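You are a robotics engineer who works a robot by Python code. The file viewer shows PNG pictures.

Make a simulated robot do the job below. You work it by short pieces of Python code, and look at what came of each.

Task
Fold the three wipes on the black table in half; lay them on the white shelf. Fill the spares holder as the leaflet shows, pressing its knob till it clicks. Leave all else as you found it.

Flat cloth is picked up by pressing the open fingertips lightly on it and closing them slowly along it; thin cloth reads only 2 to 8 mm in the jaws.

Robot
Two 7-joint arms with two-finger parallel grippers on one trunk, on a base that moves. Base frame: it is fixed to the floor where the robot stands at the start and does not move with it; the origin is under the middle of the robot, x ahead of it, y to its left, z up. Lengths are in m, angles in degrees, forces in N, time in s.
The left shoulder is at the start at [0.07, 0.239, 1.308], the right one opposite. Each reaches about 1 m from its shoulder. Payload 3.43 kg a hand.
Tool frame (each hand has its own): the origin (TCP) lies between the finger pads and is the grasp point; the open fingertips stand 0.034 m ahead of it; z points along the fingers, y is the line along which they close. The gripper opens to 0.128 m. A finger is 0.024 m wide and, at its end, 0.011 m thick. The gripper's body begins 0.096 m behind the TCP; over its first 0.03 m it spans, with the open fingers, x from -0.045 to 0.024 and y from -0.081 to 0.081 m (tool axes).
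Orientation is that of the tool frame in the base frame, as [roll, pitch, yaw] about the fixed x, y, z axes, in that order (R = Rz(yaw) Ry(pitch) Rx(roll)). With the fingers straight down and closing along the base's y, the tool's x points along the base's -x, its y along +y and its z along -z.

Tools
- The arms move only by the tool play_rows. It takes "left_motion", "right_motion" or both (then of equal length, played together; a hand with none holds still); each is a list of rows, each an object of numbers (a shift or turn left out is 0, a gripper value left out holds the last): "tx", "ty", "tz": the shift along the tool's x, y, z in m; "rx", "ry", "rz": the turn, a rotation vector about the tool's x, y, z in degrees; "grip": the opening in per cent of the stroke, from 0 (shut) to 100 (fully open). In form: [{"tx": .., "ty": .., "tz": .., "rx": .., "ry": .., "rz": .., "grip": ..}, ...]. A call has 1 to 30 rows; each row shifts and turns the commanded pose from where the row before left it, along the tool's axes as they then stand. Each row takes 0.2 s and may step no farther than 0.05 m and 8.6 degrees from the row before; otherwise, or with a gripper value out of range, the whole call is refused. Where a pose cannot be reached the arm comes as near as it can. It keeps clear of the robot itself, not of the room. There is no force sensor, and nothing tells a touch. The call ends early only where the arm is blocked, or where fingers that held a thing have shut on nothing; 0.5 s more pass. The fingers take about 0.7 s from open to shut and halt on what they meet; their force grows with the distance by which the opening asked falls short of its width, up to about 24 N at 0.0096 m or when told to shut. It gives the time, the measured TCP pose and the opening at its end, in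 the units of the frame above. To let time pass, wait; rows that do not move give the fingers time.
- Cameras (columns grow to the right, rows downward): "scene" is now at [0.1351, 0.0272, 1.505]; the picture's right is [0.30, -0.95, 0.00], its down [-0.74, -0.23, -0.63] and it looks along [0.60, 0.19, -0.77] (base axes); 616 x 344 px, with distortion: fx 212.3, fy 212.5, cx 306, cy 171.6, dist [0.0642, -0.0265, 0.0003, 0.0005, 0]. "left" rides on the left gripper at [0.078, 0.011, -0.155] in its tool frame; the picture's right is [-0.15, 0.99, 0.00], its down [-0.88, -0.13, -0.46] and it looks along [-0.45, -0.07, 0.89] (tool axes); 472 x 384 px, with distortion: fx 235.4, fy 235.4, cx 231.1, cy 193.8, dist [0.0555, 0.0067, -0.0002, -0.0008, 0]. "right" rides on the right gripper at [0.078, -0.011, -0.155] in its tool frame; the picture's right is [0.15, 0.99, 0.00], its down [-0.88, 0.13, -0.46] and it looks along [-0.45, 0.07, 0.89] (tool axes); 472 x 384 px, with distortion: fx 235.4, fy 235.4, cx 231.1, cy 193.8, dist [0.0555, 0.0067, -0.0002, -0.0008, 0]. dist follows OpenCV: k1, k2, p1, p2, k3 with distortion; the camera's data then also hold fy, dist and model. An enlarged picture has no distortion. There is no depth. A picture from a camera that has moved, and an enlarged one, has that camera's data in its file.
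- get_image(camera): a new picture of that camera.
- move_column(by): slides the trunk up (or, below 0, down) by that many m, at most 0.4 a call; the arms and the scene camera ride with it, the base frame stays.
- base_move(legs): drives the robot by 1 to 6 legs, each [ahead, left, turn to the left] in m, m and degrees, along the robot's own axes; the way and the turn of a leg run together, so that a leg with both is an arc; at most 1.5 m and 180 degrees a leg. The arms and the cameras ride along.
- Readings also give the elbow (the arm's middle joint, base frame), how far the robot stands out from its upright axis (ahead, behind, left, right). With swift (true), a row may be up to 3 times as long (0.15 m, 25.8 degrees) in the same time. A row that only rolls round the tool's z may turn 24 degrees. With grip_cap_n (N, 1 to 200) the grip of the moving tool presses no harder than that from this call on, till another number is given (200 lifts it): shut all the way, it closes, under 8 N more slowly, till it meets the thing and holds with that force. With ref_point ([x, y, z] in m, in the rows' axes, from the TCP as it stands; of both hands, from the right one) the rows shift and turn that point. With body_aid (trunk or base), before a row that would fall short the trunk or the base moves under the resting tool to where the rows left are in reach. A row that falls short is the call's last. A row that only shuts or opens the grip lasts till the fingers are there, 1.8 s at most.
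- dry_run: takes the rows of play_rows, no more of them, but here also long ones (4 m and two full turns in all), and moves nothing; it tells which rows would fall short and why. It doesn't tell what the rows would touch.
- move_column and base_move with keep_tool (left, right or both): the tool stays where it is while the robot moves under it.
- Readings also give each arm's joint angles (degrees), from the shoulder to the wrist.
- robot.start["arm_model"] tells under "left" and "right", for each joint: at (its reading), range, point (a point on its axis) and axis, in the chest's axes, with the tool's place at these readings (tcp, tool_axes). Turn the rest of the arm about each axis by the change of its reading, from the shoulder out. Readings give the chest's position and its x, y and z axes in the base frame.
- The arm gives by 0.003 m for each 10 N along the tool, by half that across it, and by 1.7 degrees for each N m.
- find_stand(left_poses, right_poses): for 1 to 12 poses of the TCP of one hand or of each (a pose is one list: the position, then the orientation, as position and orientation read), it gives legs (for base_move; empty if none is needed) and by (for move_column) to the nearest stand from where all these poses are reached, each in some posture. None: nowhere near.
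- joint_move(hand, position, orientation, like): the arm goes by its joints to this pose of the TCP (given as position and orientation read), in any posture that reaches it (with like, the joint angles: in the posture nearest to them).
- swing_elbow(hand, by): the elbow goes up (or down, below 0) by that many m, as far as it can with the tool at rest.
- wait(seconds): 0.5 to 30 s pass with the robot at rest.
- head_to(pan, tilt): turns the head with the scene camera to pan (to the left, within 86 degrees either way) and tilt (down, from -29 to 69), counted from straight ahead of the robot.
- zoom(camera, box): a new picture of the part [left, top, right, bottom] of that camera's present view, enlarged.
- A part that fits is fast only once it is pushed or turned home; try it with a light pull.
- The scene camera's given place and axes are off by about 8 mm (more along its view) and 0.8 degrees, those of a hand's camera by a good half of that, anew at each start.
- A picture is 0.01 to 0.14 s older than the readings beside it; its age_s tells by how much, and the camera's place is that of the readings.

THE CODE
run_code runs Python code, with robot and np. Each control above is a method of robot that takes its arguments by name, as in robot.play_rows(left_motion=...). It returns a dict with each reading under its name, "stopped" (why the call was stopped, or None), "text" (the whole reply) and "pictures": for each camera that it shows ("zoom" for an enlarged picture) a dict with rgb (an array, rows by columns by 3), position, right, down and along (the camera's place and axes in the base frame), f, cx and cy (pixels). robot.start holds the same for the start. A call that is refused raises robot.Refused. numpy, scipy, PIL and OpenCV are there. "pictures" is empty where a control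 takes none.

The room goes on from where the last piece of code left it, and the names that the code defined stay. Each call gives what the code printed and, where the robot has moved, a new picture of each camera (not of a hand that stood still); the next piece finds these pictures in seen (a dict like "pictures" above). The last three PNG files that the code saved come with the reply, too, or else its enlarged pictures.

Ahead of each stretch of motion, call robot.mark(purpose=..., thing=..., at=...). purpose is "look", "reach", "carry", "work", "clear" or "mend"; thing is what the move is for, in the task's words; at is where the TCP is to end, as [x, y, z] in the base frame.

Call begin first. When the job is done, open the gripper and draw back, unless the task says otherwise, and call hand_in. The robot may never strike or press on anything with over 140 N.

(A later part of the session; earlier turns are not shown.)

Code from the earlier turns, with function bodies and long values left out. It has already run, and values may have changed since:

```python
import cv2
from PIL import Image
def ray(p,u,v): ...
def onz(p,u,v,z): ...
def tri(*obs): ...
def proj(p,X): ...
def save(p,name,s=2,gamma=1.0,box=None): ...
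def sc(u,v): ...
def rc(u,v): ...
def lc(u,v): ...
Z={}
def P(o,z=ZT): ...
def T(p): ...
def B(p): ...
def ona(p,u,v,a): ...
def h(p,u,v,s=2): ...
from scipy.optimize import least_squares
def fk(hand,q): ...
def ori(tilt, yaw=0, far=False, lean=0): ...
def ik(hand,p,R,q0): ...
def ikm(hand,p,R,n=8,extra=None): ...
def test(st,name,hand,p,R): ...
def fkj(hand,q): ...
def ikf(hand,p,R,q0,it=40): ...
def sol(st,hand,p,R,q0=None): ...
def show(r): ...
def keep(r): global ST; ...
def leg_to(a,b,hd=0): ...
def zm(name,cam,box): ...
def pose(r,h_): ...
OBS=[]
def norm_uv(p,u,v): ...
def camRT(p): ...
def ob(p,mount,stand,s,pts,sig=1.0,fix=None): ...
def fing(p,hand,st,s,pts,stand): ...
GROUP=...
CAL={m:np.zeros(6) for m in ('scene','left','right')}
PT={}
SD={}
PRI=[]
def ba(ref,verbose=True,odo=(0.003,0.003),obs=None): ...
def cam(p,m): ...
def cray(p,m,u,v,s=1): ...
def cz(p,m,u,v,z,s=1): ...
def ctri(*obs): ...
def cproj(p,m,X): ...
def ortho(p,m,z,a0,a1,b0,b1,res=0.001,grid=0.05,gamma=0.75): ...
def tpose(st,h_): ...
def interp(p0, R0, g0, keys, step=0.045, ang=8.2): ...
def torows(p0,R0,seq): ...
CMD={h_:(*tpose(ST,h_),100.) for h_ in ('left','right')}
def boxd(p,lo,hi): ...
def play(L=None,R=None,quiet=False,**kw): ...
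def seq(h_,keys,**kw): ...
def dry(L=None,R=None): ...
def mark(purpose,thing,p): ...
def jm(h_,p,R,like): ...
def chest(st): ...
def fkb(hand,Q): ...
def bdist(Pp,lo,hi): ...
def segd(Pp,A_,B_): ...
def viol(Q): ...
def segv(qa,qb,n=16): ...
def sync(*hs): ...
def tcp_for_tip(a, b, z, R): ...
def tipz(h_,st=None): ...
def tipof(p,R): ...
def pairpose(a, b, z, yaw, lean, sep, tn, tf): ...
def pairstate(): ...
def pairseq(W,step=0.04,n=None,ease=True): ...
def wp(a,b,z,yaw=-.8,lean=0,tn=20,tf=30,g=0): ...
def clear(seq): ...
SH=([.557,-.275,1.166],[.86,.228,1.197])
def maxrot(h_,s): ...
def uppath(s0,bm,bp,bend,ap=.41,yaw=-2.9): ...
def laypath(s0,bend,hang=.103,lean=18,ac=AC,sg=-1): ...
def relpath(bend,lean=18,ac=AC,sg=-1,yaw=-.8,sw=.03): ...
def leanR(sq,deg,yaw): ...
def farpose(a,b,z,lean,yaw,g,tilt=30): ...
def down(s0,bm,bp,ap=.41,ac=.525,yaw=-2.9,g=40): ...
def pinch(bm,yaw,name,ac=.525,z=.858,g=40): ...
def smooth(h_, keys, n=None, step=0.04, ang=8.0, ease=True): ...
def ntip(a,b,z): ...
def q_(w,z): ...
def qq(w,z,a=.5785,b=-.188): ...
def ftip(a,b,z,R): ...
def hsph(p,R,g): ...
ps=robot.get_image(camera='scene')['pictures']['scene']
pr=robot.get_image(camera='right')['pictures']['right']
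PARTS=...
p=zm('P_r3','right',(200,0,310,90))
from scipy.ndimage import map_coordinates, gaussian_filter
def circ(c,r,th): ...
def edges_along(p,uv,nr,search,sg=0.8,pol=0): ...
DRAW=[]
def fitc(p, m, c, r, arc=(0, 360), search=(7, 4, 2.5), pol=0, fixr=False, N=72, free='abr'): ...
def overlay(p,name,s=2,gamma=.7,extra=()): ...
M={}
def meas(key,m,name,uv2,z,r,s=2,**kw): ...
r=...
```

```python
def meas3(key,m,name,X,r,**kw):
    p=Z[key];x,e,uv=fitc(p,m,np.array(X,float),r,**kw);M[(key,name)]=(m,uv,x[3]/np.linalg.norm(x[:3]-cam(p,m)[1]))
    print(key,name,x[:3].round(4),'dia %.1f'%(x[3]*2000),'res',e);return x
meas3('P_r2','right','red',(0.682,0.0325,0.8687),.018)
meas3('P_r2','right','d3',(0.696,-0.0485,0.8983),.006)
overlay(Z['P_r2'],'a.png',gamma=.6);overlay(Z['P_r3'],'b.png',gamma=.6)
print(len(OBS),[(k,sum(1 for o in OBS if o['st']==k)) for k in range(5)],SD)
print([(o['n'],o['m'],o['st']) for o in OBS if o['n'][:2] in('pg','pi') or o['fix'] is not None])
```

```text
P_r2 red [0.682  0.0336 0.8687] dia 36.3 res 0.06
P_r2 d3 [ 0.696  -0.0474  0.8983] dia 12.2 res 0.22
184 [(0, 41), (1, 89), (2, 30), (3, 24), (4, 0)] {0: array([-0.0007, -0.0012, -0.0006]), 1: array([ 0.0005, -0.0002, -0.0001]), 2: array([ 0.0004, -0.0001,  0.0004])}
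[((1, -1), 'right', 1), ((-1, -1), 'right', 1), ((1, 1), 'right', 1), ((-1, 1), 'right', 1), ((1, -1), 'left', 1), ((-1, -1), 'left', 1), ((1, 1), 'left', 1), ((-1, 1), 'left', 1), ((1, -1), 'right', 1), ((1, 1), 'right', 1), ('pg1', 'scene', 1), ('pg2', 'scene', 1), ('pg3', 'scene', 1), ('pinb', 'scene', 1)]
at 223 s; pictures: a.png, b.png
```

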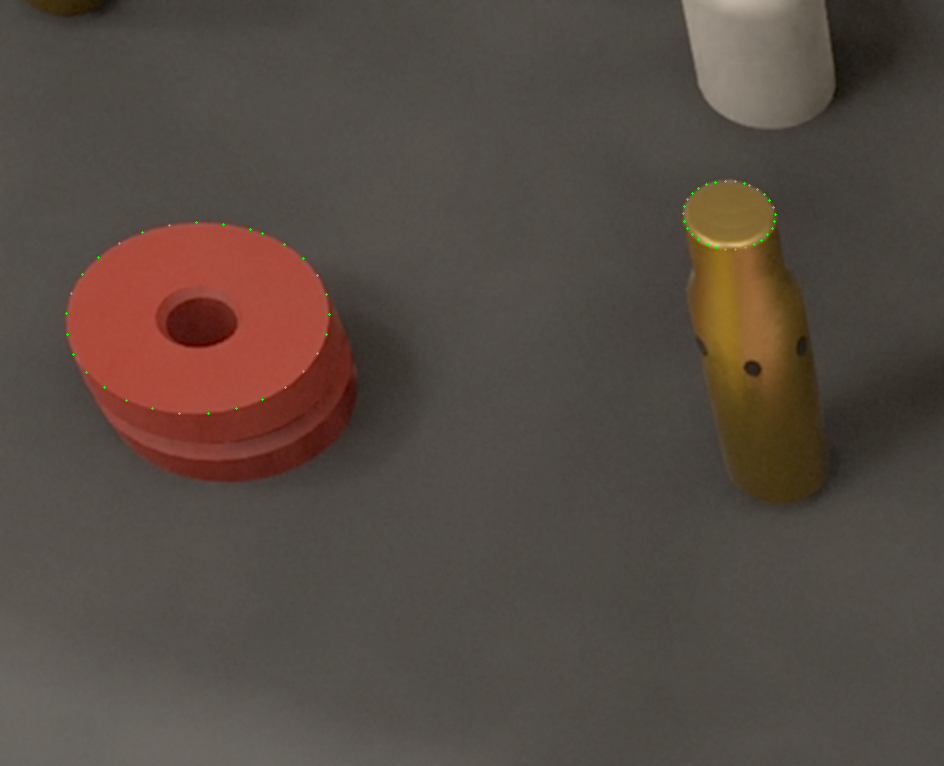

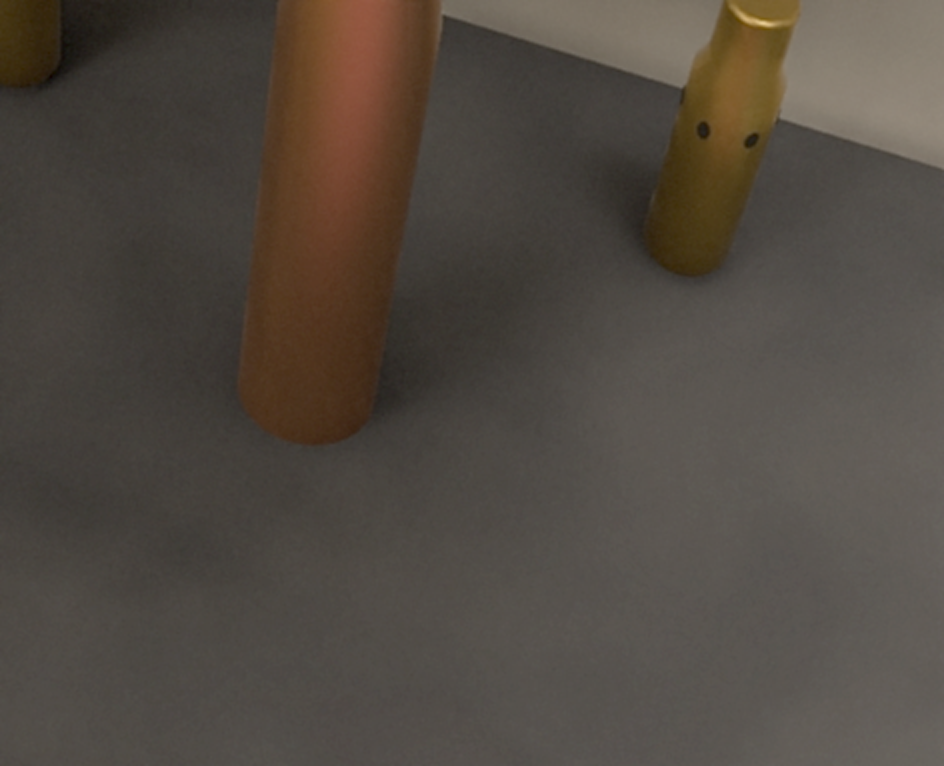

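```python
DONE=set()
def addobs(sig=0.3):
    for (key,name),(m,uv,_) in M.items():
        if (key,name) not in DONE: ob(Z[key],m,4,1,{name:tuple(uv)},sig=sig);DONE.add((key,name))
OBS[:]=[o for o in OBS if o['n'] not in('pg1','pg2','pg3')]
for n in ('pg1','pg2','pg3'): PT[n]=cz(Z['H_hi'],'scene',*M[('H_hi',n)][1],.909,1)
addobs()
ba(4,verbose=['nL','nM','nS','d1','d2','d3','d4','yel','red','blue','wh','h1','h4','pinb'])
def G2T(G,R,e=.013): return np.array(G,float)-R@[0,0,.034-e]
def T2G(p,R,e=.013): return np.array(p,float)+R@[0,0,.034-e]
def udir(yaw): return np.array([np.cos(np.radians(yaw)),np.sin(np.radians(yaw)),0])
Rg=ori(45,9,True);G=np.r_[PT['nL'][:2],0.897]
pre=G2T(G-udir(9)*0.05+[0,0,0.025],Rg)
s=smooth('right',[(pre,Rg,36)]);print(len(s),clear(s),clear([(G2T(G+[0,0,.03],Rg),Rg,20)]));dry(None,s)
```

```text
rms 0.48 bad []
scene [ 0.0051 -0.0004 -0.0001 -0.0101 -0.0026  0.012 ] [0.0011 0.0008 0.0005 0.001  0.0012 0.0005]
left [-0.0042 -0.0041 -0.0024 -0.0057  0.0043 -0.0017] [0.0004 0.0004 0.0005 0.0013 0.0013 0.0012]
right [ 0.0007  0.0011  0.0056 -0.01    0.0032  0.0123] [0.0003 0.0004 0.0004 0.0012 0.0009 0.0008]
{0: array([-0.0018, -0.0006,  0.0003]), 1: array([-0.0012,  0.0004,  0.0002]), 2: array([-0.0013,  0.0001,  0.0003]), 3: array([-0.0015, -0.0003,  0.0002])}
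{'cloth': (np.float64(0.8588), np.float64(0.0005)), 'dif': (np.float64(0.8991), np.float64(0.0007)), 'hold': (np.float64(0.886), np.float64(0.0038)), 'peg': (np.float64(0.9091), np.float64(0.4064)), 'rim': (np.float64(1.1961), np.float64(0.0009)), 'rol': (np.float64(0.869), np.float64(0.0006)), 'sfl': (np.float64(1.1799), np.float64(0.0018)), 'stop': (np.float64(1.2684), np.float64(0.0009))}
blue [ 0.684  -0.424   0.8687] [0.0005 0.0004 0.0006]
d1 [0.7489 0.089  0.8991] [0.001  0.0006 0.0008]
d2 [ 0.8024 -0.0712  0.8991] [0.0012 0.0004 0.0008]
d3 [ 0.6958 -0.0477  0.899 ] [0.0006 0.0003 0.0006]
d4 [ 0.8049 -0.1927  0.8991] [0.0012 0.0005 0.0009]
h1 [ 0.486  -0.7193  0.886 ] [0.0019 0.0026 0.0038]
h4 [ 0.4844 -0.8388  0.886 ] [0.0019 0.0033 0.0038]
nL [ 0.7492 -0.1375  0.9354] [0.0013 0.0004 0.0011]
nM [0.8014 0.0422 0.92  ] [0.0022 0.0008 0.0015]
nS [ 0.6726 -0.336   0.9025] [0.0004 0.0003 0.0005]
pinb [ 0.5111 -0.9339  0.886 ] [0.0023 0.0038 0.0038]
red [0.6819 0.0331 0.8694] [0.0005 0.0004 0.0006]
wh [ 0.7737 -0.0188  0.8749] [0.0017 0.0006 0.0018]
yel [ 0.7627 -0.3738  0.8689] [0.0005 0.0003 0.0006]
6 (0.01, 'cam', 3) (-0.003, 'wrist', 0)
dry: every row is in reach
at 223 s; pictures: scene
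```

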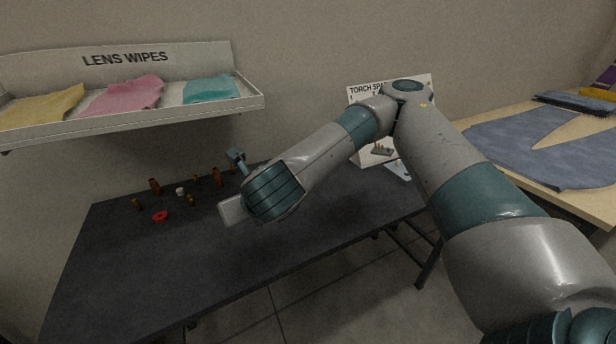

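```python
def forearm(st=None):
    st=st or ST;p,R=tpose(st,'right');w=p+R@[0,0,-.236];e=T(st['right_elbow'])
    return round(float(min(boxd(w+(e-w)*t,*SH) for t in np.linspace(0,1,21))-.06),3)
G=np.r_[PT['nL'][:2],0.885]
s=smooth('right',[(G2T(G-udir(9)*0.15+[0,0,0.03],Rg),Rg,36),(G2T(G-udir(9)*0.045+[0,0,0.012],Rg),Rg,36)])
print(len(s),clear(s))
mark('reach','long nozzle',G2T(G,Rg))
r=play(None,s);print('forearm',forearm())
pr=robot.get_image(camera='right')['pictures']['right']
for k in PARTS: print(k,cproj(pr,'right',PT[k]).round(1))
```

```text
6 (0.03, 'cam', 2)
right at [ 0.6896 -0.148   0.9114] err mm [-0.5 -1.1 -0.4] deg [-0.12 -0.12 -0.04] w 0.045 q [94.4, 26.5, -99.3, 108.5, -134.1, 72.2, 83.6] elb [ 0.44 -0.5   1.13]
t 224.9 stopped None chest z 1.1012
forearm 0.032
nL [[239.2  93.9]]
nM [[ 19.5 -22.5]]
nS [[479.5 285. ]]
d1 [[-63.9  32.9]]
d2 [[175.4  53. ]]
d3 [[100.1 149.6]]
d4 [[306.5  89.7]]
yel [[471.  195.1]]
red [[  6. 153.]]
blue [[544.3 299.2]]
wh [[114.   81.2]]
at 225 s; pictures: scene, right
```

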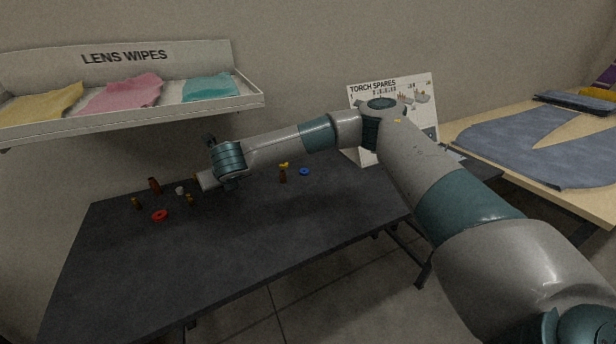

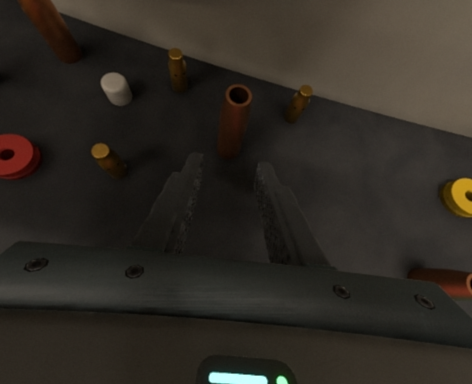

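```python
RAD=dict(nL=.00685,nM=.00685,nS=.00685,d1=.0061,d2=.0061,d3=.0061,d4=.0061,yel=.0181,red=.0181,blue=.0181,h1=.0087,h2=.0087,h3=.0087,h4=.0087,pg1=.004,pg2=.004,pg3=.004)
POL=dict(nL=1,nM=1,nS=1,h1=1,h2=1,h3=1,h4=1,pg1=-1,pg2=-1,pg3=-1)
NK=[0]
def zat(X,m='right',half=40,key=None):
    p=robot.get_image(camera=m)['pictures'][m];u,v=cproj(p,m,np.array(X))[0];H,W=p['rgb'].shape[:2];hv=half*H/W
    u=np.clip(u,half,W-half);v=np.clip(v,hv,H-hv);NK[0]+=1;key=key or 'z%d'%NK[0]
    zm(key,m,(int(u-half),int(v-hv),int(u+half),int(v+hv)));return key
def look(names,m='right',half=40,search=(14,6,3),**kw):
    ks=[]
    for n in names:
        k=zat(PT[n],m,half);meas3(k,m,n,PT[n],RAD[n],pol=POL.get(n,0),search=search,**kw);ks.append(k)
    return ks
def sheet(ks,name='a.png',gamma=.6,cols=3,s=1):
    ims=[]
    for k in ks:
        overlay(Z[k],'tmp_.jpg',s,gamma);im=np.array(Image.open('tmp_.jpg'));ims.append(cv2.resize(im,(472*s,384*s)))
    while len(ims)%cols: ims.append(0*ims[0])
    Image.fromarray(np.vstack([np.hstack(ims[i:i+cols]) for i in range(0,len(ims),cols)])).save(name)
ks=look(['nL','d2','d3','d4'])
k=zat(PT['wh']-[0,0,.008]);ks.append(k);KW=k
k=zat(PT['nL']-[0,0,.05],half=60);ks.append(k);KN=k
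sheet(ks)
k2=look(['nS','yel','blue'],'scene',half=52,search=(6,3));sheet(k2,'b.png')
```

```text
z1 nL [ 0.7481 -0.1374  0.9354] dia 13.8 res 0.07
z2 d2 [ 0.8019 -0.0711  0.8991] dia 12.2 res 0.23
z3 d3 [ 0.6952 -0.048   0.899 ] dia 12.0 res 0.36
z4 d4 [ 0.8042 -0.1926  0.8991] dia 12.2 res 0.27
z7 nS [ 0.6733 -0.3369  0.9025] dia 13.5 res 0.06
z8 yel [ 0.763  -0.3748  0.8689] dia 36.2 res 0.06
z9 blue [ 0.6843 -0.4251  0.8687] dia 36.3 res 0.06
at 225 s; pictures: a.png, b.png
```

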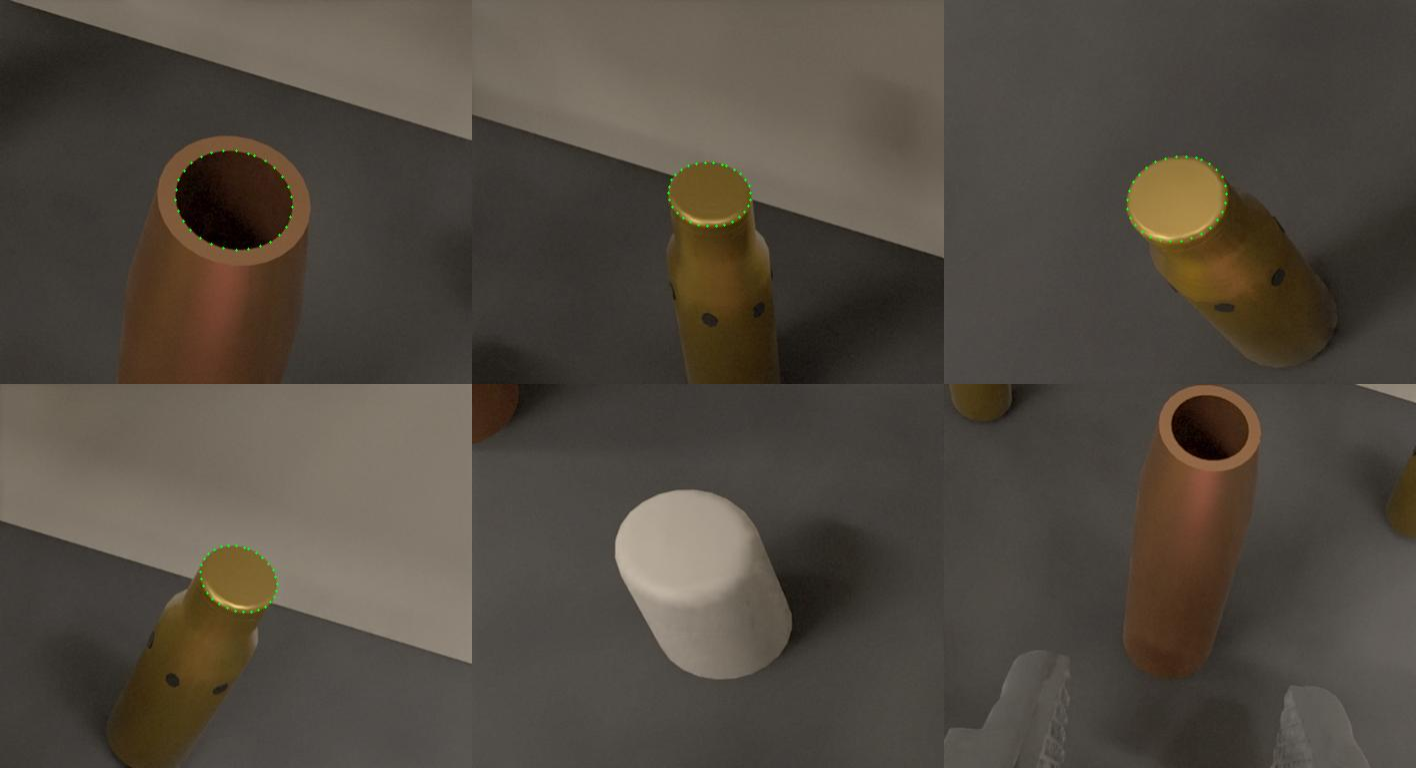

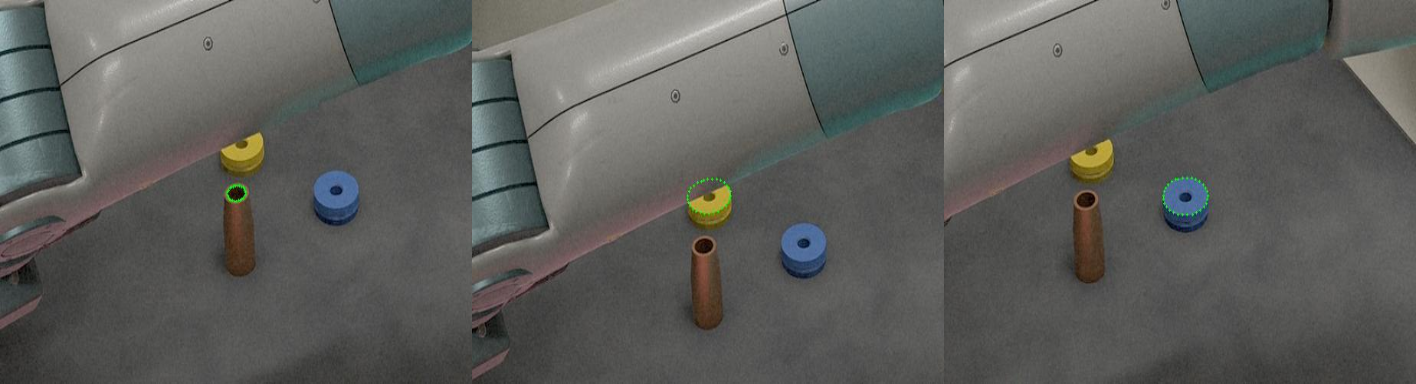

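```python
del M[('z8','yel')]
addobs();ba(4,verbose=['nL','d2','d3','d4'])
G=np.r_[PT['nL'][:2],0.885];sync('right')
s=smooth('right',[(G2T(G,Rg),Rg,30)],n=3)+[(G2T(G,Rg),Rg,0)]
r=play(None,s);print('forearm',forearm(),tipz('right'))
STG=r
k=zat(G+[0,0,.02],half=60);x=fitc(Z[k],'right',PT['nL'],RAD['nL'],pol=1,search=(10,5,3));print(x);overlay(Z[k],'a.png',2,.6)
```

```text
rms 0.5 bad []
scene [ 0.0043 -0.0001  0.0001 -0.0097 -0.0019  0.0117] [0.0009 0.0008 0.0004 0.0009 0.0011 0.0005]
left [-0.0043 -0.0042 -0.0024 -0.006   0.0045 -0.0016] [0.0004 0.0004 0.0005 0.0013 0.0013 0.0012]
right [ 0.0007  0.0006  0.0052 -0.0117  0.0036  0.012 ] [0.0003 0.0003 0.0004 0.0009 0.0007 0.0006]
{0: array([-0.0015, -0.0002, -0.    ]), 1: array([-0.0011,  0.001 , -0.0004]), 2: array([-0.001 ,  0.0005, -0.    ]), 3: array([-0.0009, -0.0001,  0.0004])}
{'cloth': (np.float64(0.8589), np.float64(0.0006)), 'dif': (np.float64(0.8994), np.float64(0.0006)), 'hold': (np.float64(0.886), np.float64(0.0036)), 'peg': (np.float64(0.9092), np.float64(0.4061)), 'rim': (np.float64(1.1962), np.float64(0.0009)), 'rol': (np.float64(0.8692), np.float64(0.0006)), 'sfl': (np.float64(1.18), np.float64(0.0018)), 'stop': (np.float64(1.2684), np.float64(0.0009))}
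d2 [ 0.8018 -0.0711  0.8994] [0.0006 0.0003 0.0007]
d3 [ 0.6952 -0.048   0.8994] [0.0003 0.0002 0.0005]
d4 [ 0.8042 -0.1926  0.8993] [0.0007 0.0002 0.0007]
nL [ 0.7476 -0.1374  0.9363] [0.0008 0.0002 0.0009]
right at [ 0.7336 -0.1389  0.8993] err mm [ 0.6  0.8 -0.5] deg [-0.17  0.18 -0.04] w 0.0218 q [92.6, 23.7, -98.7, 99.0, -133.3, 67.8, 78.6] elb [ 0.45 -0.48  1.12]
t 226.4 stopped None chest z 1.1012
forearm 0.028 [np.float64(0.8667), np.float64(0.8667)]
(array([ 0.7486, -0.1367,  0.9363,  0.0068]), 0.06, array([259.544, 102.636]))
at 226 s; pictures: scene, right, a.png
```

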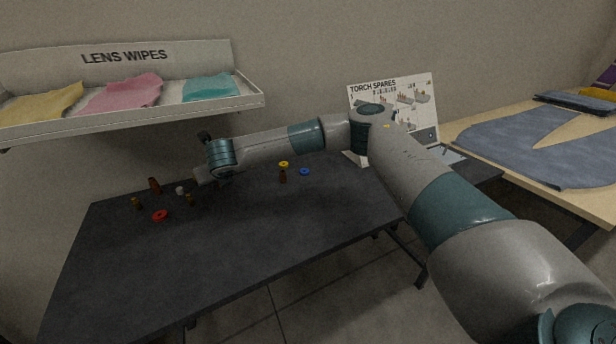

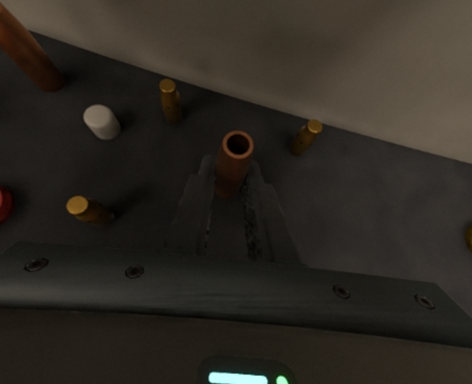

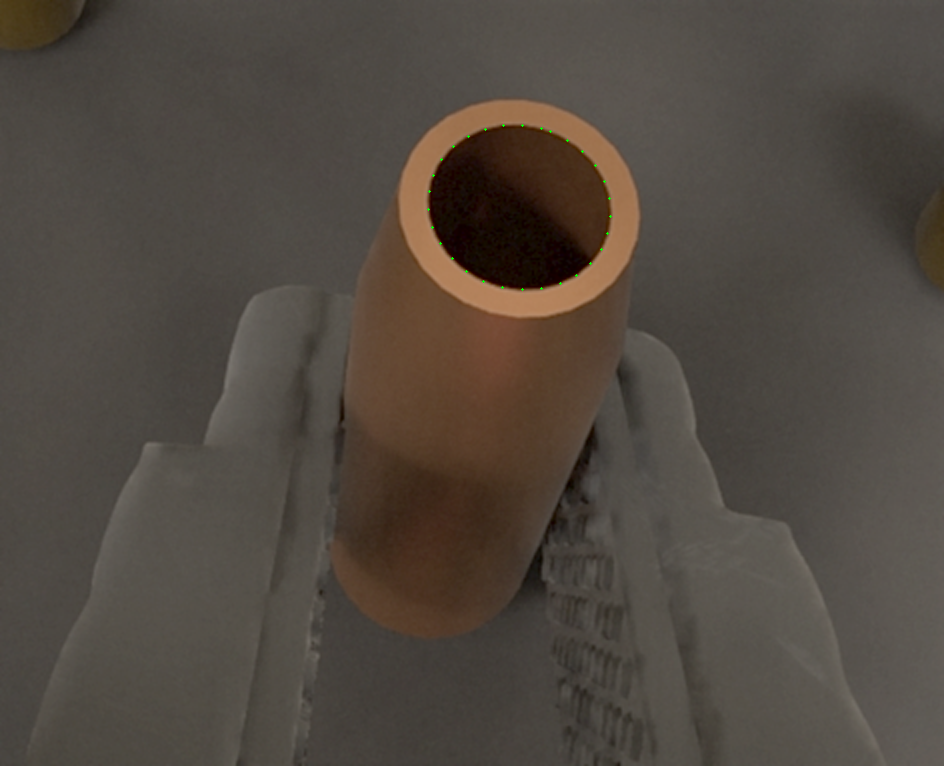

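```python
def inhand(X,st=None):
    p,R=tpose(st or ST,'right');return R.T@(np.array(X)-p)
HT=inhand(x[0][:3]);HB=inhand(np.r_[x[0][:2],0.8585]);print(HT,HB)
R0=ori(45,0,True)
def carry_keys(G,yaw,Gend,Rend,g=0,mid=None):
    R=ori(45,yaw,True);u=udir(yaw)
    ks=[(G2T(G+[0,0,.012]-u*.008,R),R,g)]
    for P,y in (mid or []): Ry=ori(45,y,True);ks.append((G2T(P,Ry),Ry,g))
    ks.append((G2T(Gend,Rend),Rend,g));return ks
ks=carry_keys(G,9,(0.52,-0.68,0.955),R0,mid=[((0.66,-0.16,0.908),8),((0.588,-0.25,0.925),5),((0.54,-0.45,0.95),2)])
s=smooth('right',ks,step=.046);print(len(s),clear(s));print([T2G(p,R).round(3) for p,R,g in s[:8]]);dry(None,s)
```

```text
[ 0.0368  0.0003 -0.0155] [-0.018   0.0001  0.0397]
16 (0.024, 'cam', 3)
[array([ 0.733, -0.14 ,  0.899]), array([ 0.691, -0.149,  0.905]), array([ 0.651, -0.165,  0.91 ]), array([ 0.62 , -0.196,  0.916]), array([ 0.597, -0.232,  0.922]), array([ 0.58 , -0.272,  0.928]), array([ 0.567, -0.313,  0.935]), array([ 0.556, -0.355,  0.941])]
dry: every row is in reach
at 226 s; pictures: scene
```

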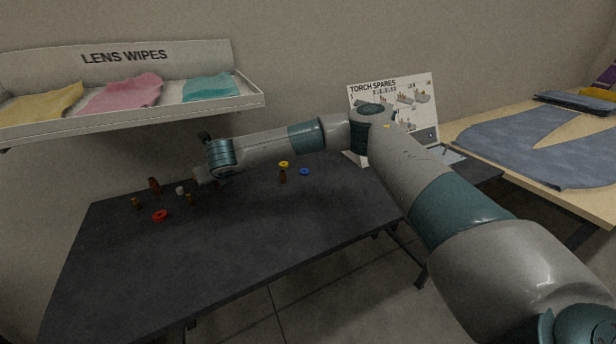

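```python
mark('carry','long nozzle',G2T((0.541,-0.731,0.912),R0))
r=play(None,s);print('forearm',forearm());show(r)
pr=robot.get_image(camera='right')['pictures']['right'];save(pr,'a.png',2,.8)
for k in ['h1','h2','h3','h4','pg1','pg2','pg3','pinb']: print(k,cproj(pr,'right',PT[k]).round(1))
```

```text
right at [ 0.5056 -0.6791  0.968 ] err mm [ 0.5  0.9 -1.8] deg [ 0.07 -0.   -0.23] w 0.0218 q [103.2, 98.9, -95.8, 119.5, -106.4, 55.6, 26.0] elb [ 0.01 -0.77  1.09]
t 230.9 stopped None chest z 1.1027
forearm 0.4
t 230.9 stopped None base [0.0453, -0.0908, 42.9] chest [-0.0255 -0.1009  1.1027]
  left [0.4208 0.2585 1.0204] z [ 0.344 -0.002 -0.939] y [0.005 1.    0.   ] w 0.0512 q [110.2, 74.4, -84.1, 137.5, -85.6, 93.7, -117.2] elb [0.18 0.54 1.16]
  right [ 0.5056 -0.6791  0.968 ] z [ 0.707 -0.002 -0.707] y [-0.004 -1.    -0.001] w 0.0218 q [103.2, 98.9, -95.8, 119.5, -106.4, 55.6, 26.0] elb [ 0.01 -0.77  1.09]
h1 [[258.3 235.5]]
h2 [[295.9 240.1]]
h3 [[333.3 244.8]]
h4 [[370.7 249.5]]
pg1 [[279.2 179. ]]
pg2 [[327.3 185.3]]
pg3 [[375.3 191.6]]
pinb [[456.2 234.3]]
at 231 s; pictures: scene, right, a.png
```

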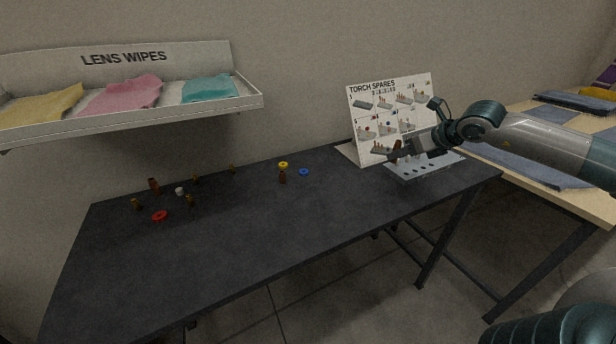

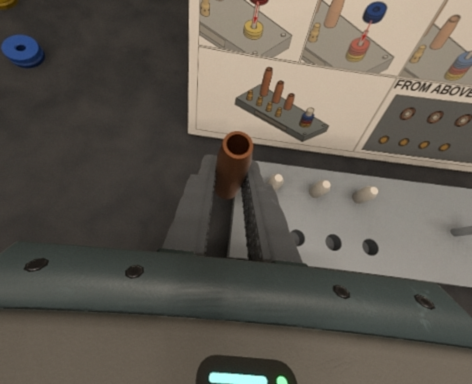

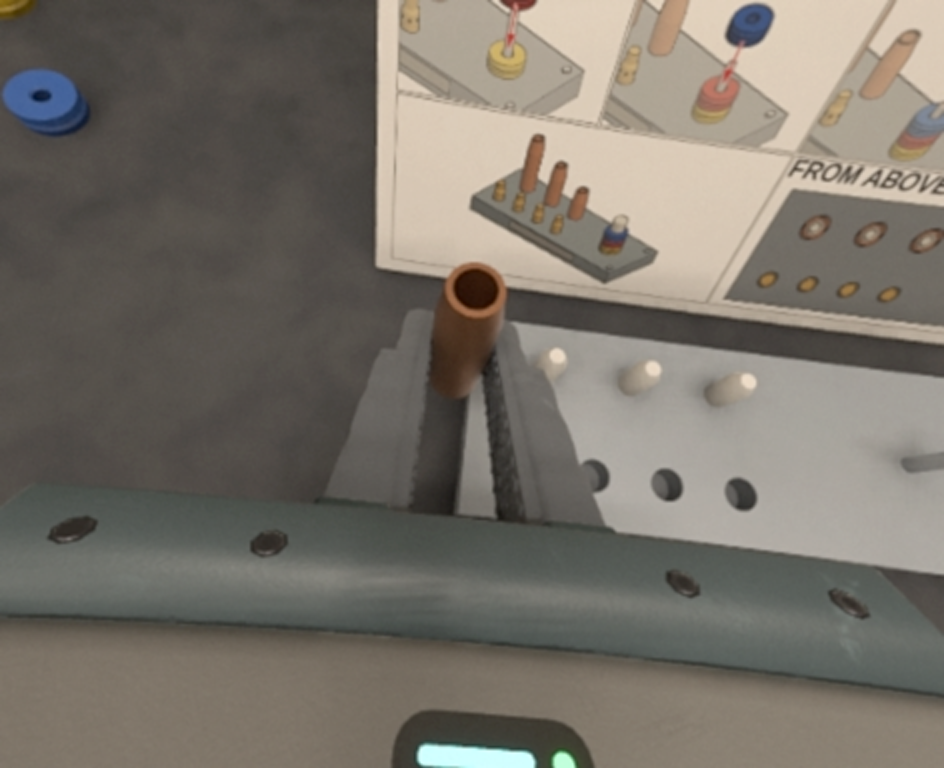

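```python
ks=look(['pg1','pg2','pg3','h3','h4'],search=(14,6,3))
k=zat(PT['h2']);meas3(k,'right','h2',PT['h2'],.0087,pol=1,arc=(185,400),search=(14,6,3));ks.append(k)
sheet(ks,gamma=1.0)
k=zat((0.51,-0.83,0.89),'scene',half=52);KS=k
for n in ['h1','h2','h3','h4']: meas3(k,'scene',n,PT[n],.0087,pol=1,search=(6,3,2))
overlay(Z[k],'b.png',3,.8)
k=zat(PT['pinb'],half=45);save(Z[k],'c.png',2,1);KP=k
```

```text
z11 pg1 [ 0.5431 -0.7324  0.9092] dia 8.0 res 0.06
z12 pg2 [ 0.5424 -0.7823  0.9092] dia 8.0 res 0.05
z13 pg3 [ 0.5417 -0.8322  0.9092] dia 8.0 res 0.06
z14 h3 [ 0.4875 -0.7993  0.886 ] dia 17.4 res 0.09
z15 h4 [ 0.487  -0.8387  0.886 ] dia 17.3 res 0.09
z16 h2 [ 0.4881 -0.76    0.886 ] dia 17.4 res 0.06
z17 h1 [ 0.4845 -0.7173  0.886 ] dia 17.3 res 0.03
z17 h2 [ 0.484 -0.757  0.886] dia 17.3 res 0.04
z17 h3 [ 0.4834 -0.7968  0.886 ] dia 17.3 res 0.06
z17 h4 [ 0.4829 -0.8365  0.886 ] dia 17.3 res 0.06
at 231 s; pictures: a.png, b.png, c.png
```

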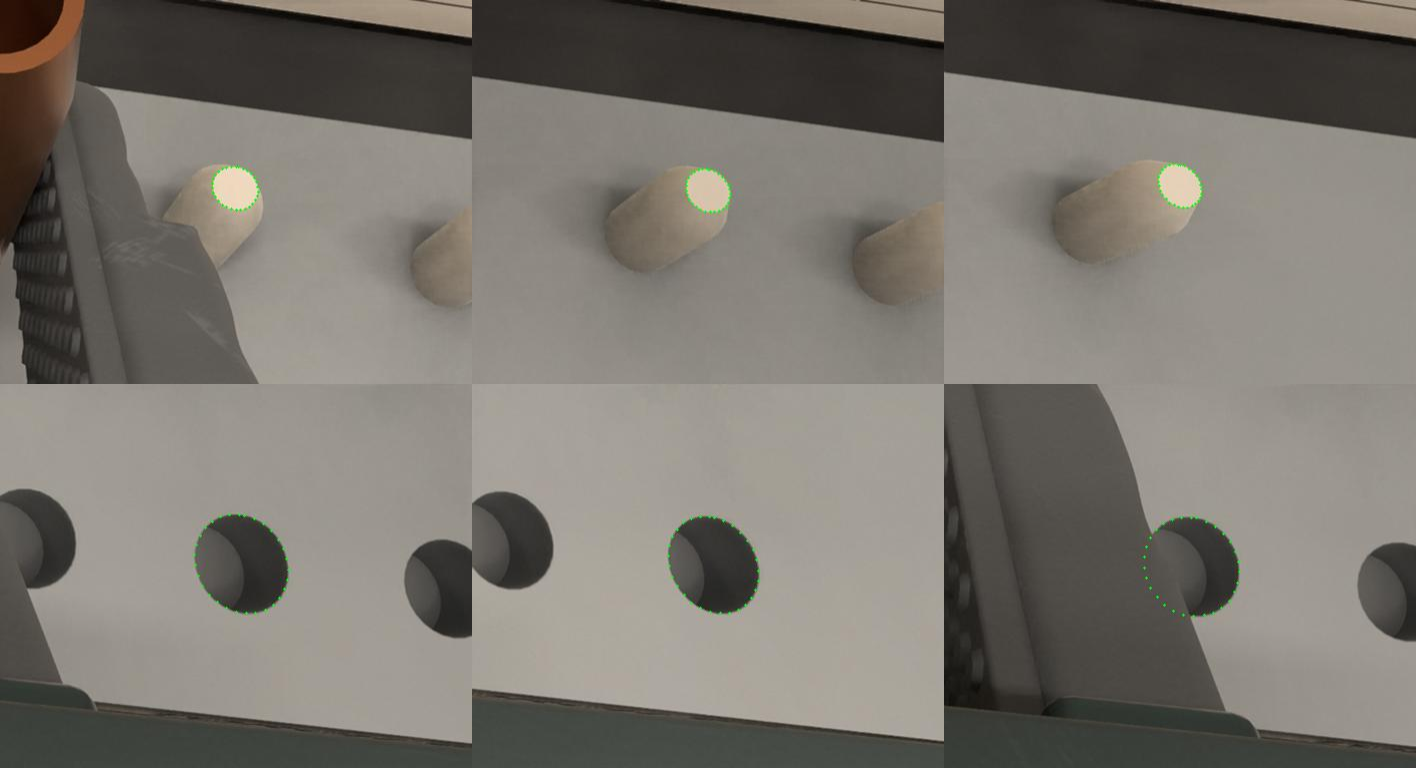

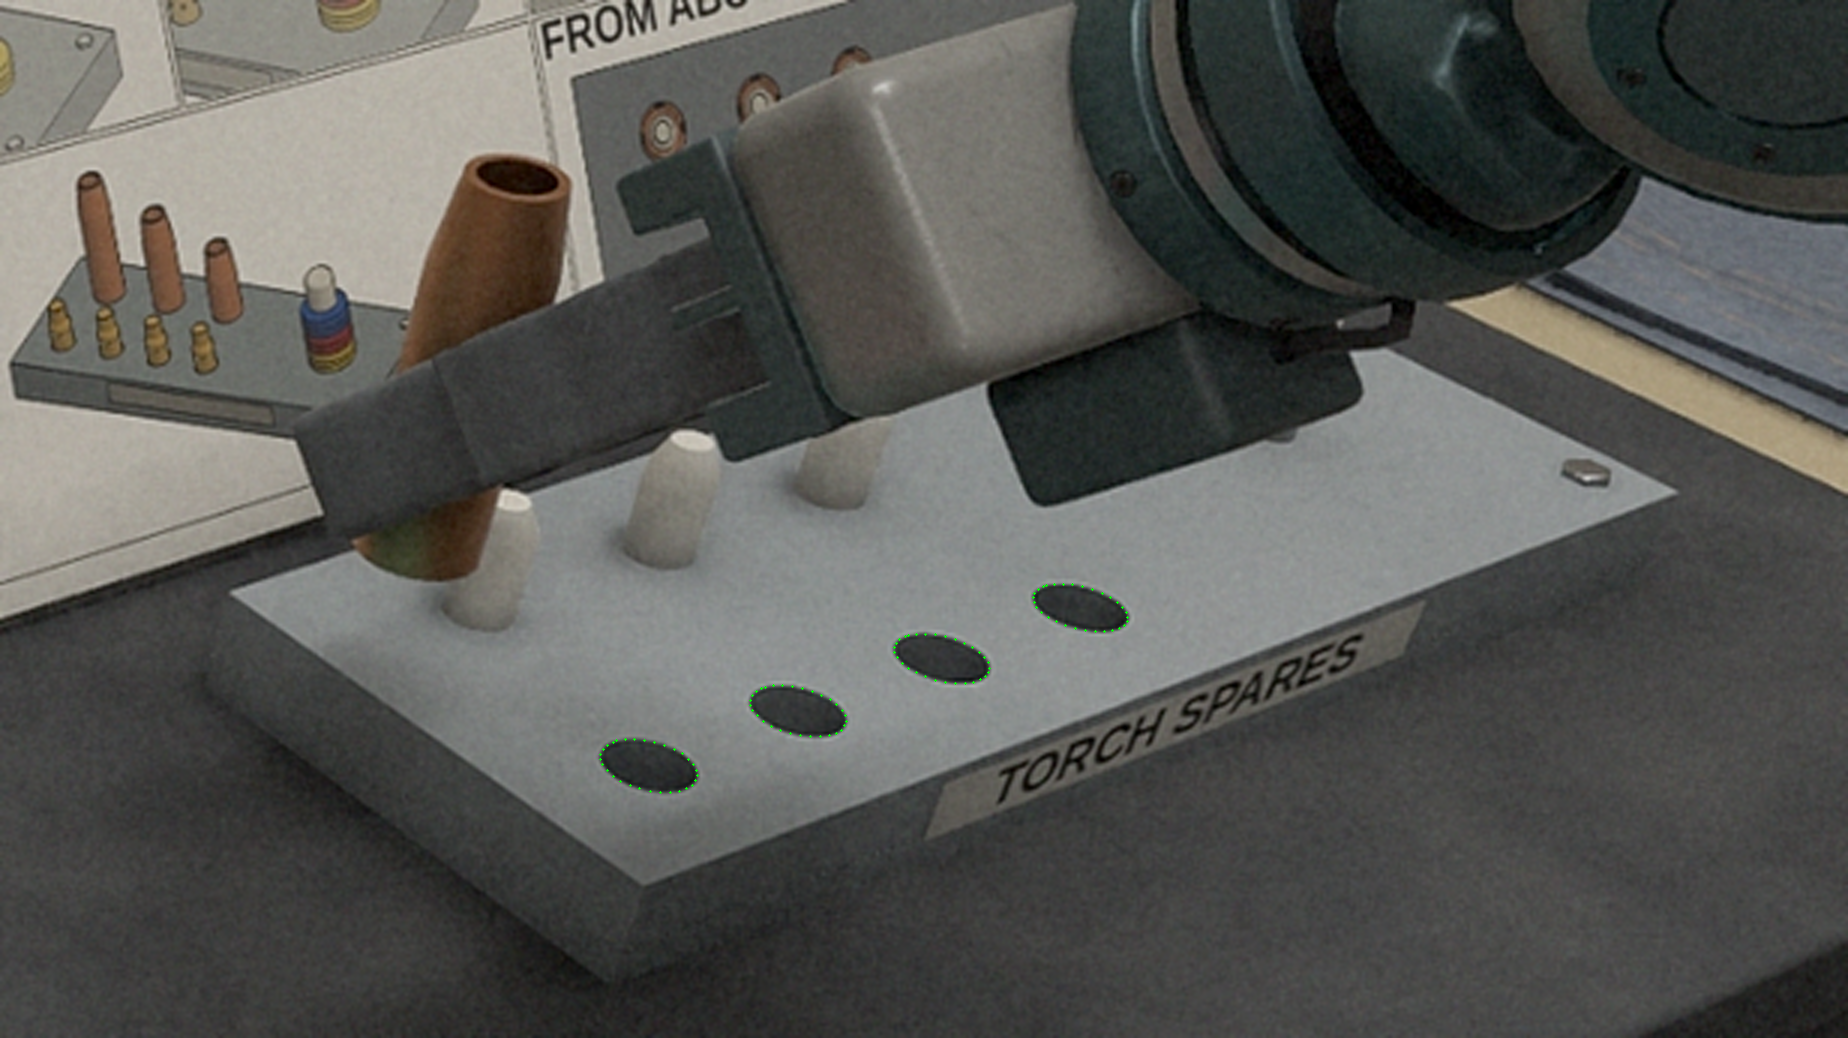

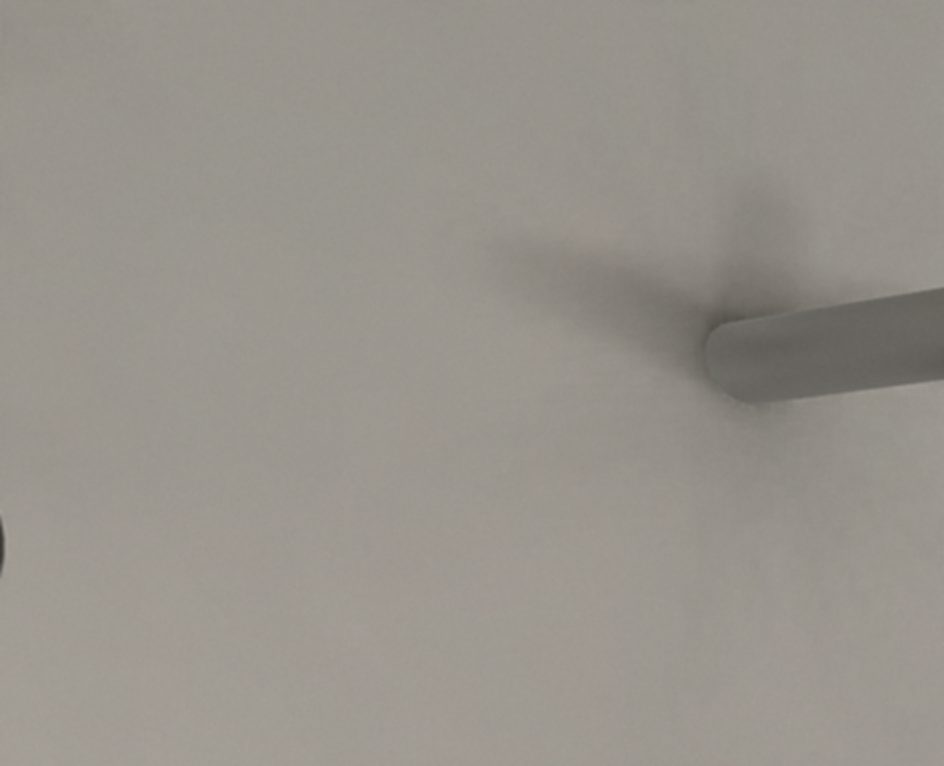

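```python
meas(KS,'scene','pg2',(691,441),.909,.004,s=3,pol=-1,search=(3,2))
addobs();ba(4,verbose=['h1','h2','h3','h4','pg1','pg2','pg3','pinb'])
for kk,n in (('z14','h3'),('z15','h4'),('z16','h2')):
    best=[]
    for z0 in (.860,.864,.868):
        x=fitc(Z[kk],'right',np.r_[PT[n][:2],z0],.0087,arc=(-125,-25),search=(12,6,3),pol=-1,free='z');best.append((x[0][2].round(4),x[1]))
    print(n,best)
x=fitc(Z['z12'],'right',np.r_[PT['pg2'][:2],.882],.008,arc=(30,200),search=(8,4,3),free='abr');print('peg base',x)
x=fitc(Z['z13'],'right',np.r_[PT['pg3'][:2],.882],.008,arc=(30,200),search=(8,4,3),free='abr');print('peg base',x)
p,R=tpose(ST,'right');k=zat(p+R@(HT+HB)/2,half=50)
xt=fitc(Z[k],'right',p+R@HT,RAD['nL'],pol=1,search=(10,5,3));xb=fitc(Z[k],'right',p+R@HB,.012,arc=(120,240),search=(10,5,3),free='abr')
print(inhand(xt[0][:3]),HT,inhand(xb[0][:3]),HB,xb)
xs=fitc(Z[KS],'scene',p+R@HT,RAD['nL'],pol=1,search=(8,5,3));print('scene top',xs,p+R@HT, ctri((Z[k],'right',*xt[2],1),(Z[KS],'scene',*xs[2],1)))
sheet(['z12','z13','z14','z15','z16',k],gamma=.8)
```

```text
z17 pg2 [ 0.5413 -0.7839  0.909 ] dia 8.8 res 0.1
rms 0.56 bad []
scene [ 0.0056 -0.001   0.0006 -0.0106 -0.0038  0.0113] [0.0007 0.0006 0.0004 0.0007 0.0008 0.0004]
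left [-0.0045 -0.0041 -0.0025 -0.0061  0.0056 -0.0013] [0.0004 0.0004 0.0005 0.0013 0.0013 0.0012]
right [ 0.0004  0.001   0.0044 -0.0114  0.004   0.012 ] [0.0003 0.0003 0.0005 0.0009 0.0007 0.0006]
{0: array([-0.0013, -0.0001,  0.0002]), 1: array([-0.0009,  0.0009,  0.0002]), 2: array([-0.0008,  0.0005,  0.0002]), 3: array([-0.0003, -0.0001,  0.0012])}
{'cloth': (np.float64(0.8595), np.float64(0.0006)), 'dif': (np.float64(0.9001), np.float64(0.0006)), 'hold': (np.float64(0.8826), np.float64(0.0007)), 'peg': (np.float64(0.9099), np.float64(0.0009)), 'rim': (np.float64(1.1963), np.float64(0.0009)), 'rol': (np.float64(0.8699), np.float64(0.0006)), 'sfl': (np.float64(1.1803), np.float64(0.0018)), 'stop': (np.float64(1.2685), np.float64(0.0009))}
h1 [ 0.4884 -0.7216  0.8827] [0.0005 0.0007 0.0008]
h2 [ 0.4881 -0.7614  0.8826] [0.0003 0.0003 0.0007]
h3 [ 0.4876 -0.8014  0.8826] [0.0003 0.0004 0.0007]
h4 [ 0.487  -0.8414  0.8826] [0.0003 0.0005 0.0007]
pg1 [ 0.5425 -0.7322  0.9099] [0.0004 0.0003 0.0009]
pg2 [ 0.5417 -0.7821  0.9099] [0.0004 0.0004 0.0008]
pg3 [ 0.5411 -0.8321  0.9099] [0.0005 0.0007 0.001 ]
pinb [ 0.514  -0.9366  0.8826] [0.0012 0.0011 0.0008]
h3 [(np.float64(0.8593), 0.92), (np.float64(0.8672), 0.13), (np.float64(0.8672), 0.13)]
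h4 [(np.float64(0.8572), 0.04), (np.float64(0.8671), 0.09), (np.float64(0.8671), 0.09)]
h2 [(np.float64(0.8673), 0.15), (np.float64(0.8673), 0.15), (np.float64(0.8673), 0.15)]
peg base (array([ 0.5422, -0.7825,  0.882 ,  0.0072]), 0.14, array([167.9454, 235.7444]))
peg base (array([ 0.5415, -0.8326,  0.882 ,  0.0072]), 0.11, array([142.0961, 227.2997]))
[ 0.0366  0.0002 -0.0158] [ 0.0368  0.0003 -0.0155] [-0.0185  0.0003  0.0391] [-0.018   0.0001  0.0397] (array([ 0.5202, -0.6795,  0.9273,  0.0114]), 0.04, array([215.2362, 274.9456]))
scene top (array([ 0.5204, -0.6805,  1.005 ,  0.0069]), 0.16, array([172.0705,  58.1677])) [ 0.5207 -0.6795  1.005 ] (array([ 0.5197, -0.6794,  1.0058]), array([0.0002, 0.0002]))
at 231 s; pictures: a.png
```

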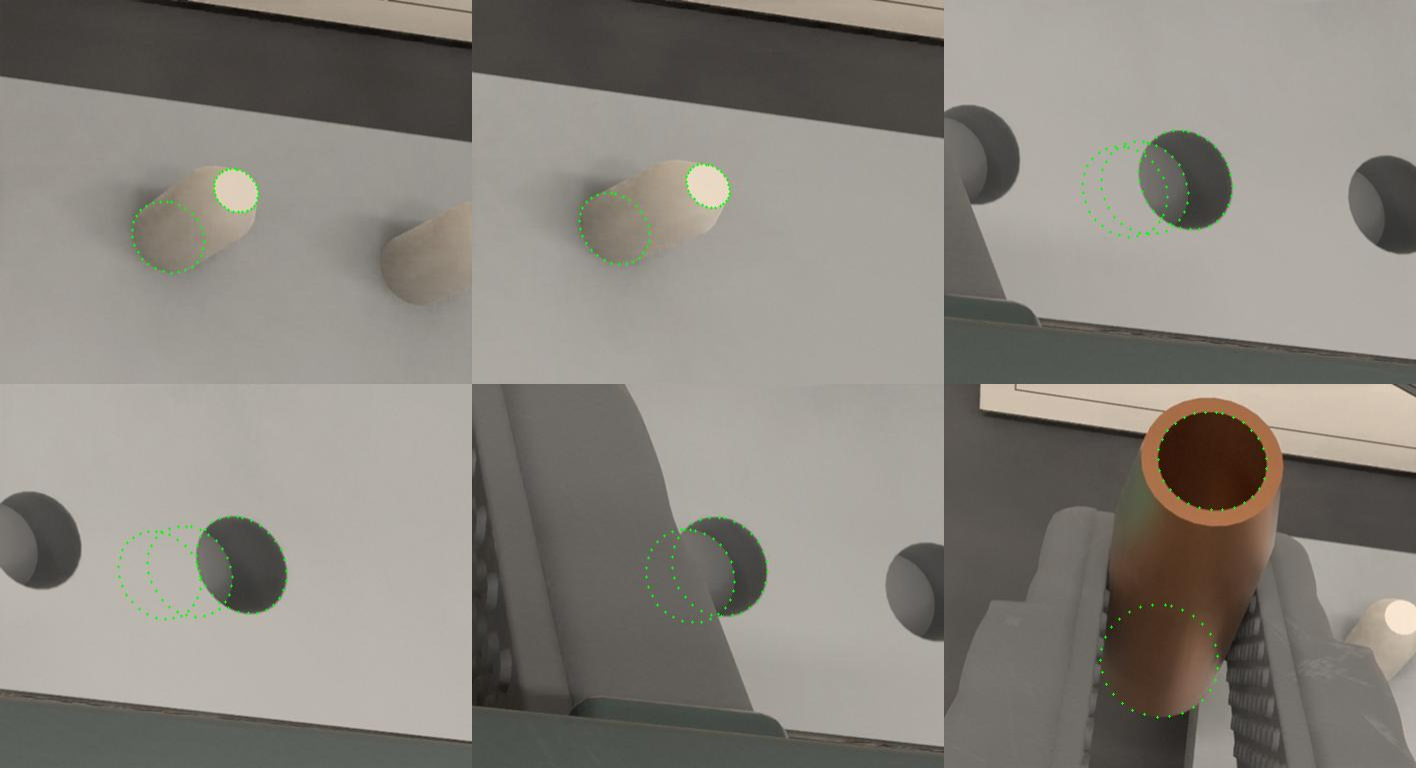

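```python
ZT=0.8585;ZP=0.8826
DIM=dict(nL=(.0115,.078),nM=(.0115,.062),nS=(.0115,.045),d1=(.008,.0415),d2=(.008,.0415),d3=(.008,.0415),d4=(.008,.0415),yel=(.018,.0115),red=(.018,.0115),blue=(.018,.0115),wh=(.0105,.018))
WORLD={n:(PT[n][0],PT[n][1],ZT,ZT+h,r_) for n,(r_,h) in DIM.items()}
for n in ('pg1','pg2','pg3'): WORLD[n]=(PT[n][0],PT[n][1],ZP,.91,.0072)
WORLD['pin']=(PT['pinb'][0],PT['pinb'][1],ZP,.94,.005)
def cylpts(a,b,z0,z1,r_):
    th=np.linspace(0,2*np.pi,16,endpoint=False);return np.vstack([circ((a,b,z),r_,th) for z in np.linspace(z0,z1,max(2,int((z1-z0)/.005)))]+[[[a,b,z1]]])
def bd(P,lo,hi): return np.linalg.norm(np.maximum(np.maximum(np.array(lo)-P,P-np.array(hi)),0),axis=1).min()
def obst(s,skip=(),held=None,w0=None,start=None):
    # nearest gaps of fingers, body and held part (radius, base point in tool axes) to standing things, in mm
    out={};K=[start or CMD['right']]+list(s)
    for i in range(len(K)-1):
        for t in (.25,.5,.75,1):
            p=K[i][0]*(1-t)+K[i+1][0]*t;R=K[i+1][1];w=max((K[i][2]*(1-t)+K[i+1][2]*t)*.00064,(w0 or 0)/2)
            for n,c in WORLD.items():
                if n in skip or np.hypot(c[0]-p[0],c[1]-p[1])>.22: continue
                W=cylpts(*c);P=(W-p)@R;P[:,1]=abs(P[:,1])
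                d=min(bd(P,(-.012,w,.006),(.012,w+.011,.034)),bd(P,(-.012,w,-.04),(.012,w+.018,.006)),bd(P,(-.013,w,-.096),(.013,w+.024,-.04)),bd(P,(-.045,0,-.16),(.024,.081,-.09)))
                if held:
                    hb=p+R@held[1];d=min(d,np.hypot(max(np.hypot(hb[0]-c[0],hb[1]-c[1])-held[0]-c[4],0),max(hb[2]-c[3],0)))
                if d<out.get(n,(9,))[0]: out[n]=(d,i)
    return {n:(round(d*1000,1),i) for n,(d,i) in out.items() if d<.025}
def base2T(X,R,hb): return np.array(X,float)-R@hb
HB=(inhand(xb[0][:3])+HB)/2
sync('right');tg=PT['pg1'][:2]
s=smooth('right',[(base2T(np.r_[tg+[-.003,.008],.923],R0,HB),R0,0),(base2T(np.r_[tg,.913],R0,HB),R0,0)],n=3)
C0=CMD['right'];CMD['right']=s[-1]
s+=seq('right',[(base2T(np.r_[tg,.905],R0,HB),R0,0,1),(base2T(np.r_[tg,.889],R0,HB),R0,0,2),(base2T(np.r_[tg,ZP+.001],R0,HB),R0,0,1)]);CMD['right']=C0
print(obst(s,('nL',),(.0115,HB),.022))
r=play(None,s)
p,R=tpose(ST,'right');print('base',p+R@HB,tipz('right'))
k=zat(p+R@HB+[0,0,.03],'scene',half=40);save(Z[k],'a.png',2,.8)
k=zat(p+R@(HT+HB)/2,half=50);xt=fitc(Z[k],'right',p+R@HT,RAD['nL'],pol=1,search=(10,5,3));print(inhand(xt[0][:3]),HT)
```

```text
{'pg1': (np.float64(0.0), 3), 'pg2': (np.float64(19.0), 6)}
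right at [ 0.5279 -0.7326  0.9241] err mm [ 0.3 -0.6 -0.2] deg [0.07 0.1  0.27] w 0.0218 q [98.2, 97.5, -98.7, 108.7, -102.4, 45.8, 15.9] elb [ 0.02 -0.77  1.1 ]
t 232.8 stopped None chest z 1.1027
base [ 0.5427 -0.7327  0.8833] [np.float64(0.8916), np.float64(0.8915)]
[ 0.0365  0.0002 -0.0159] [ 0.0368  0.0003 -0.0155]
at 233 s; pictures: scene, right, a.png
```

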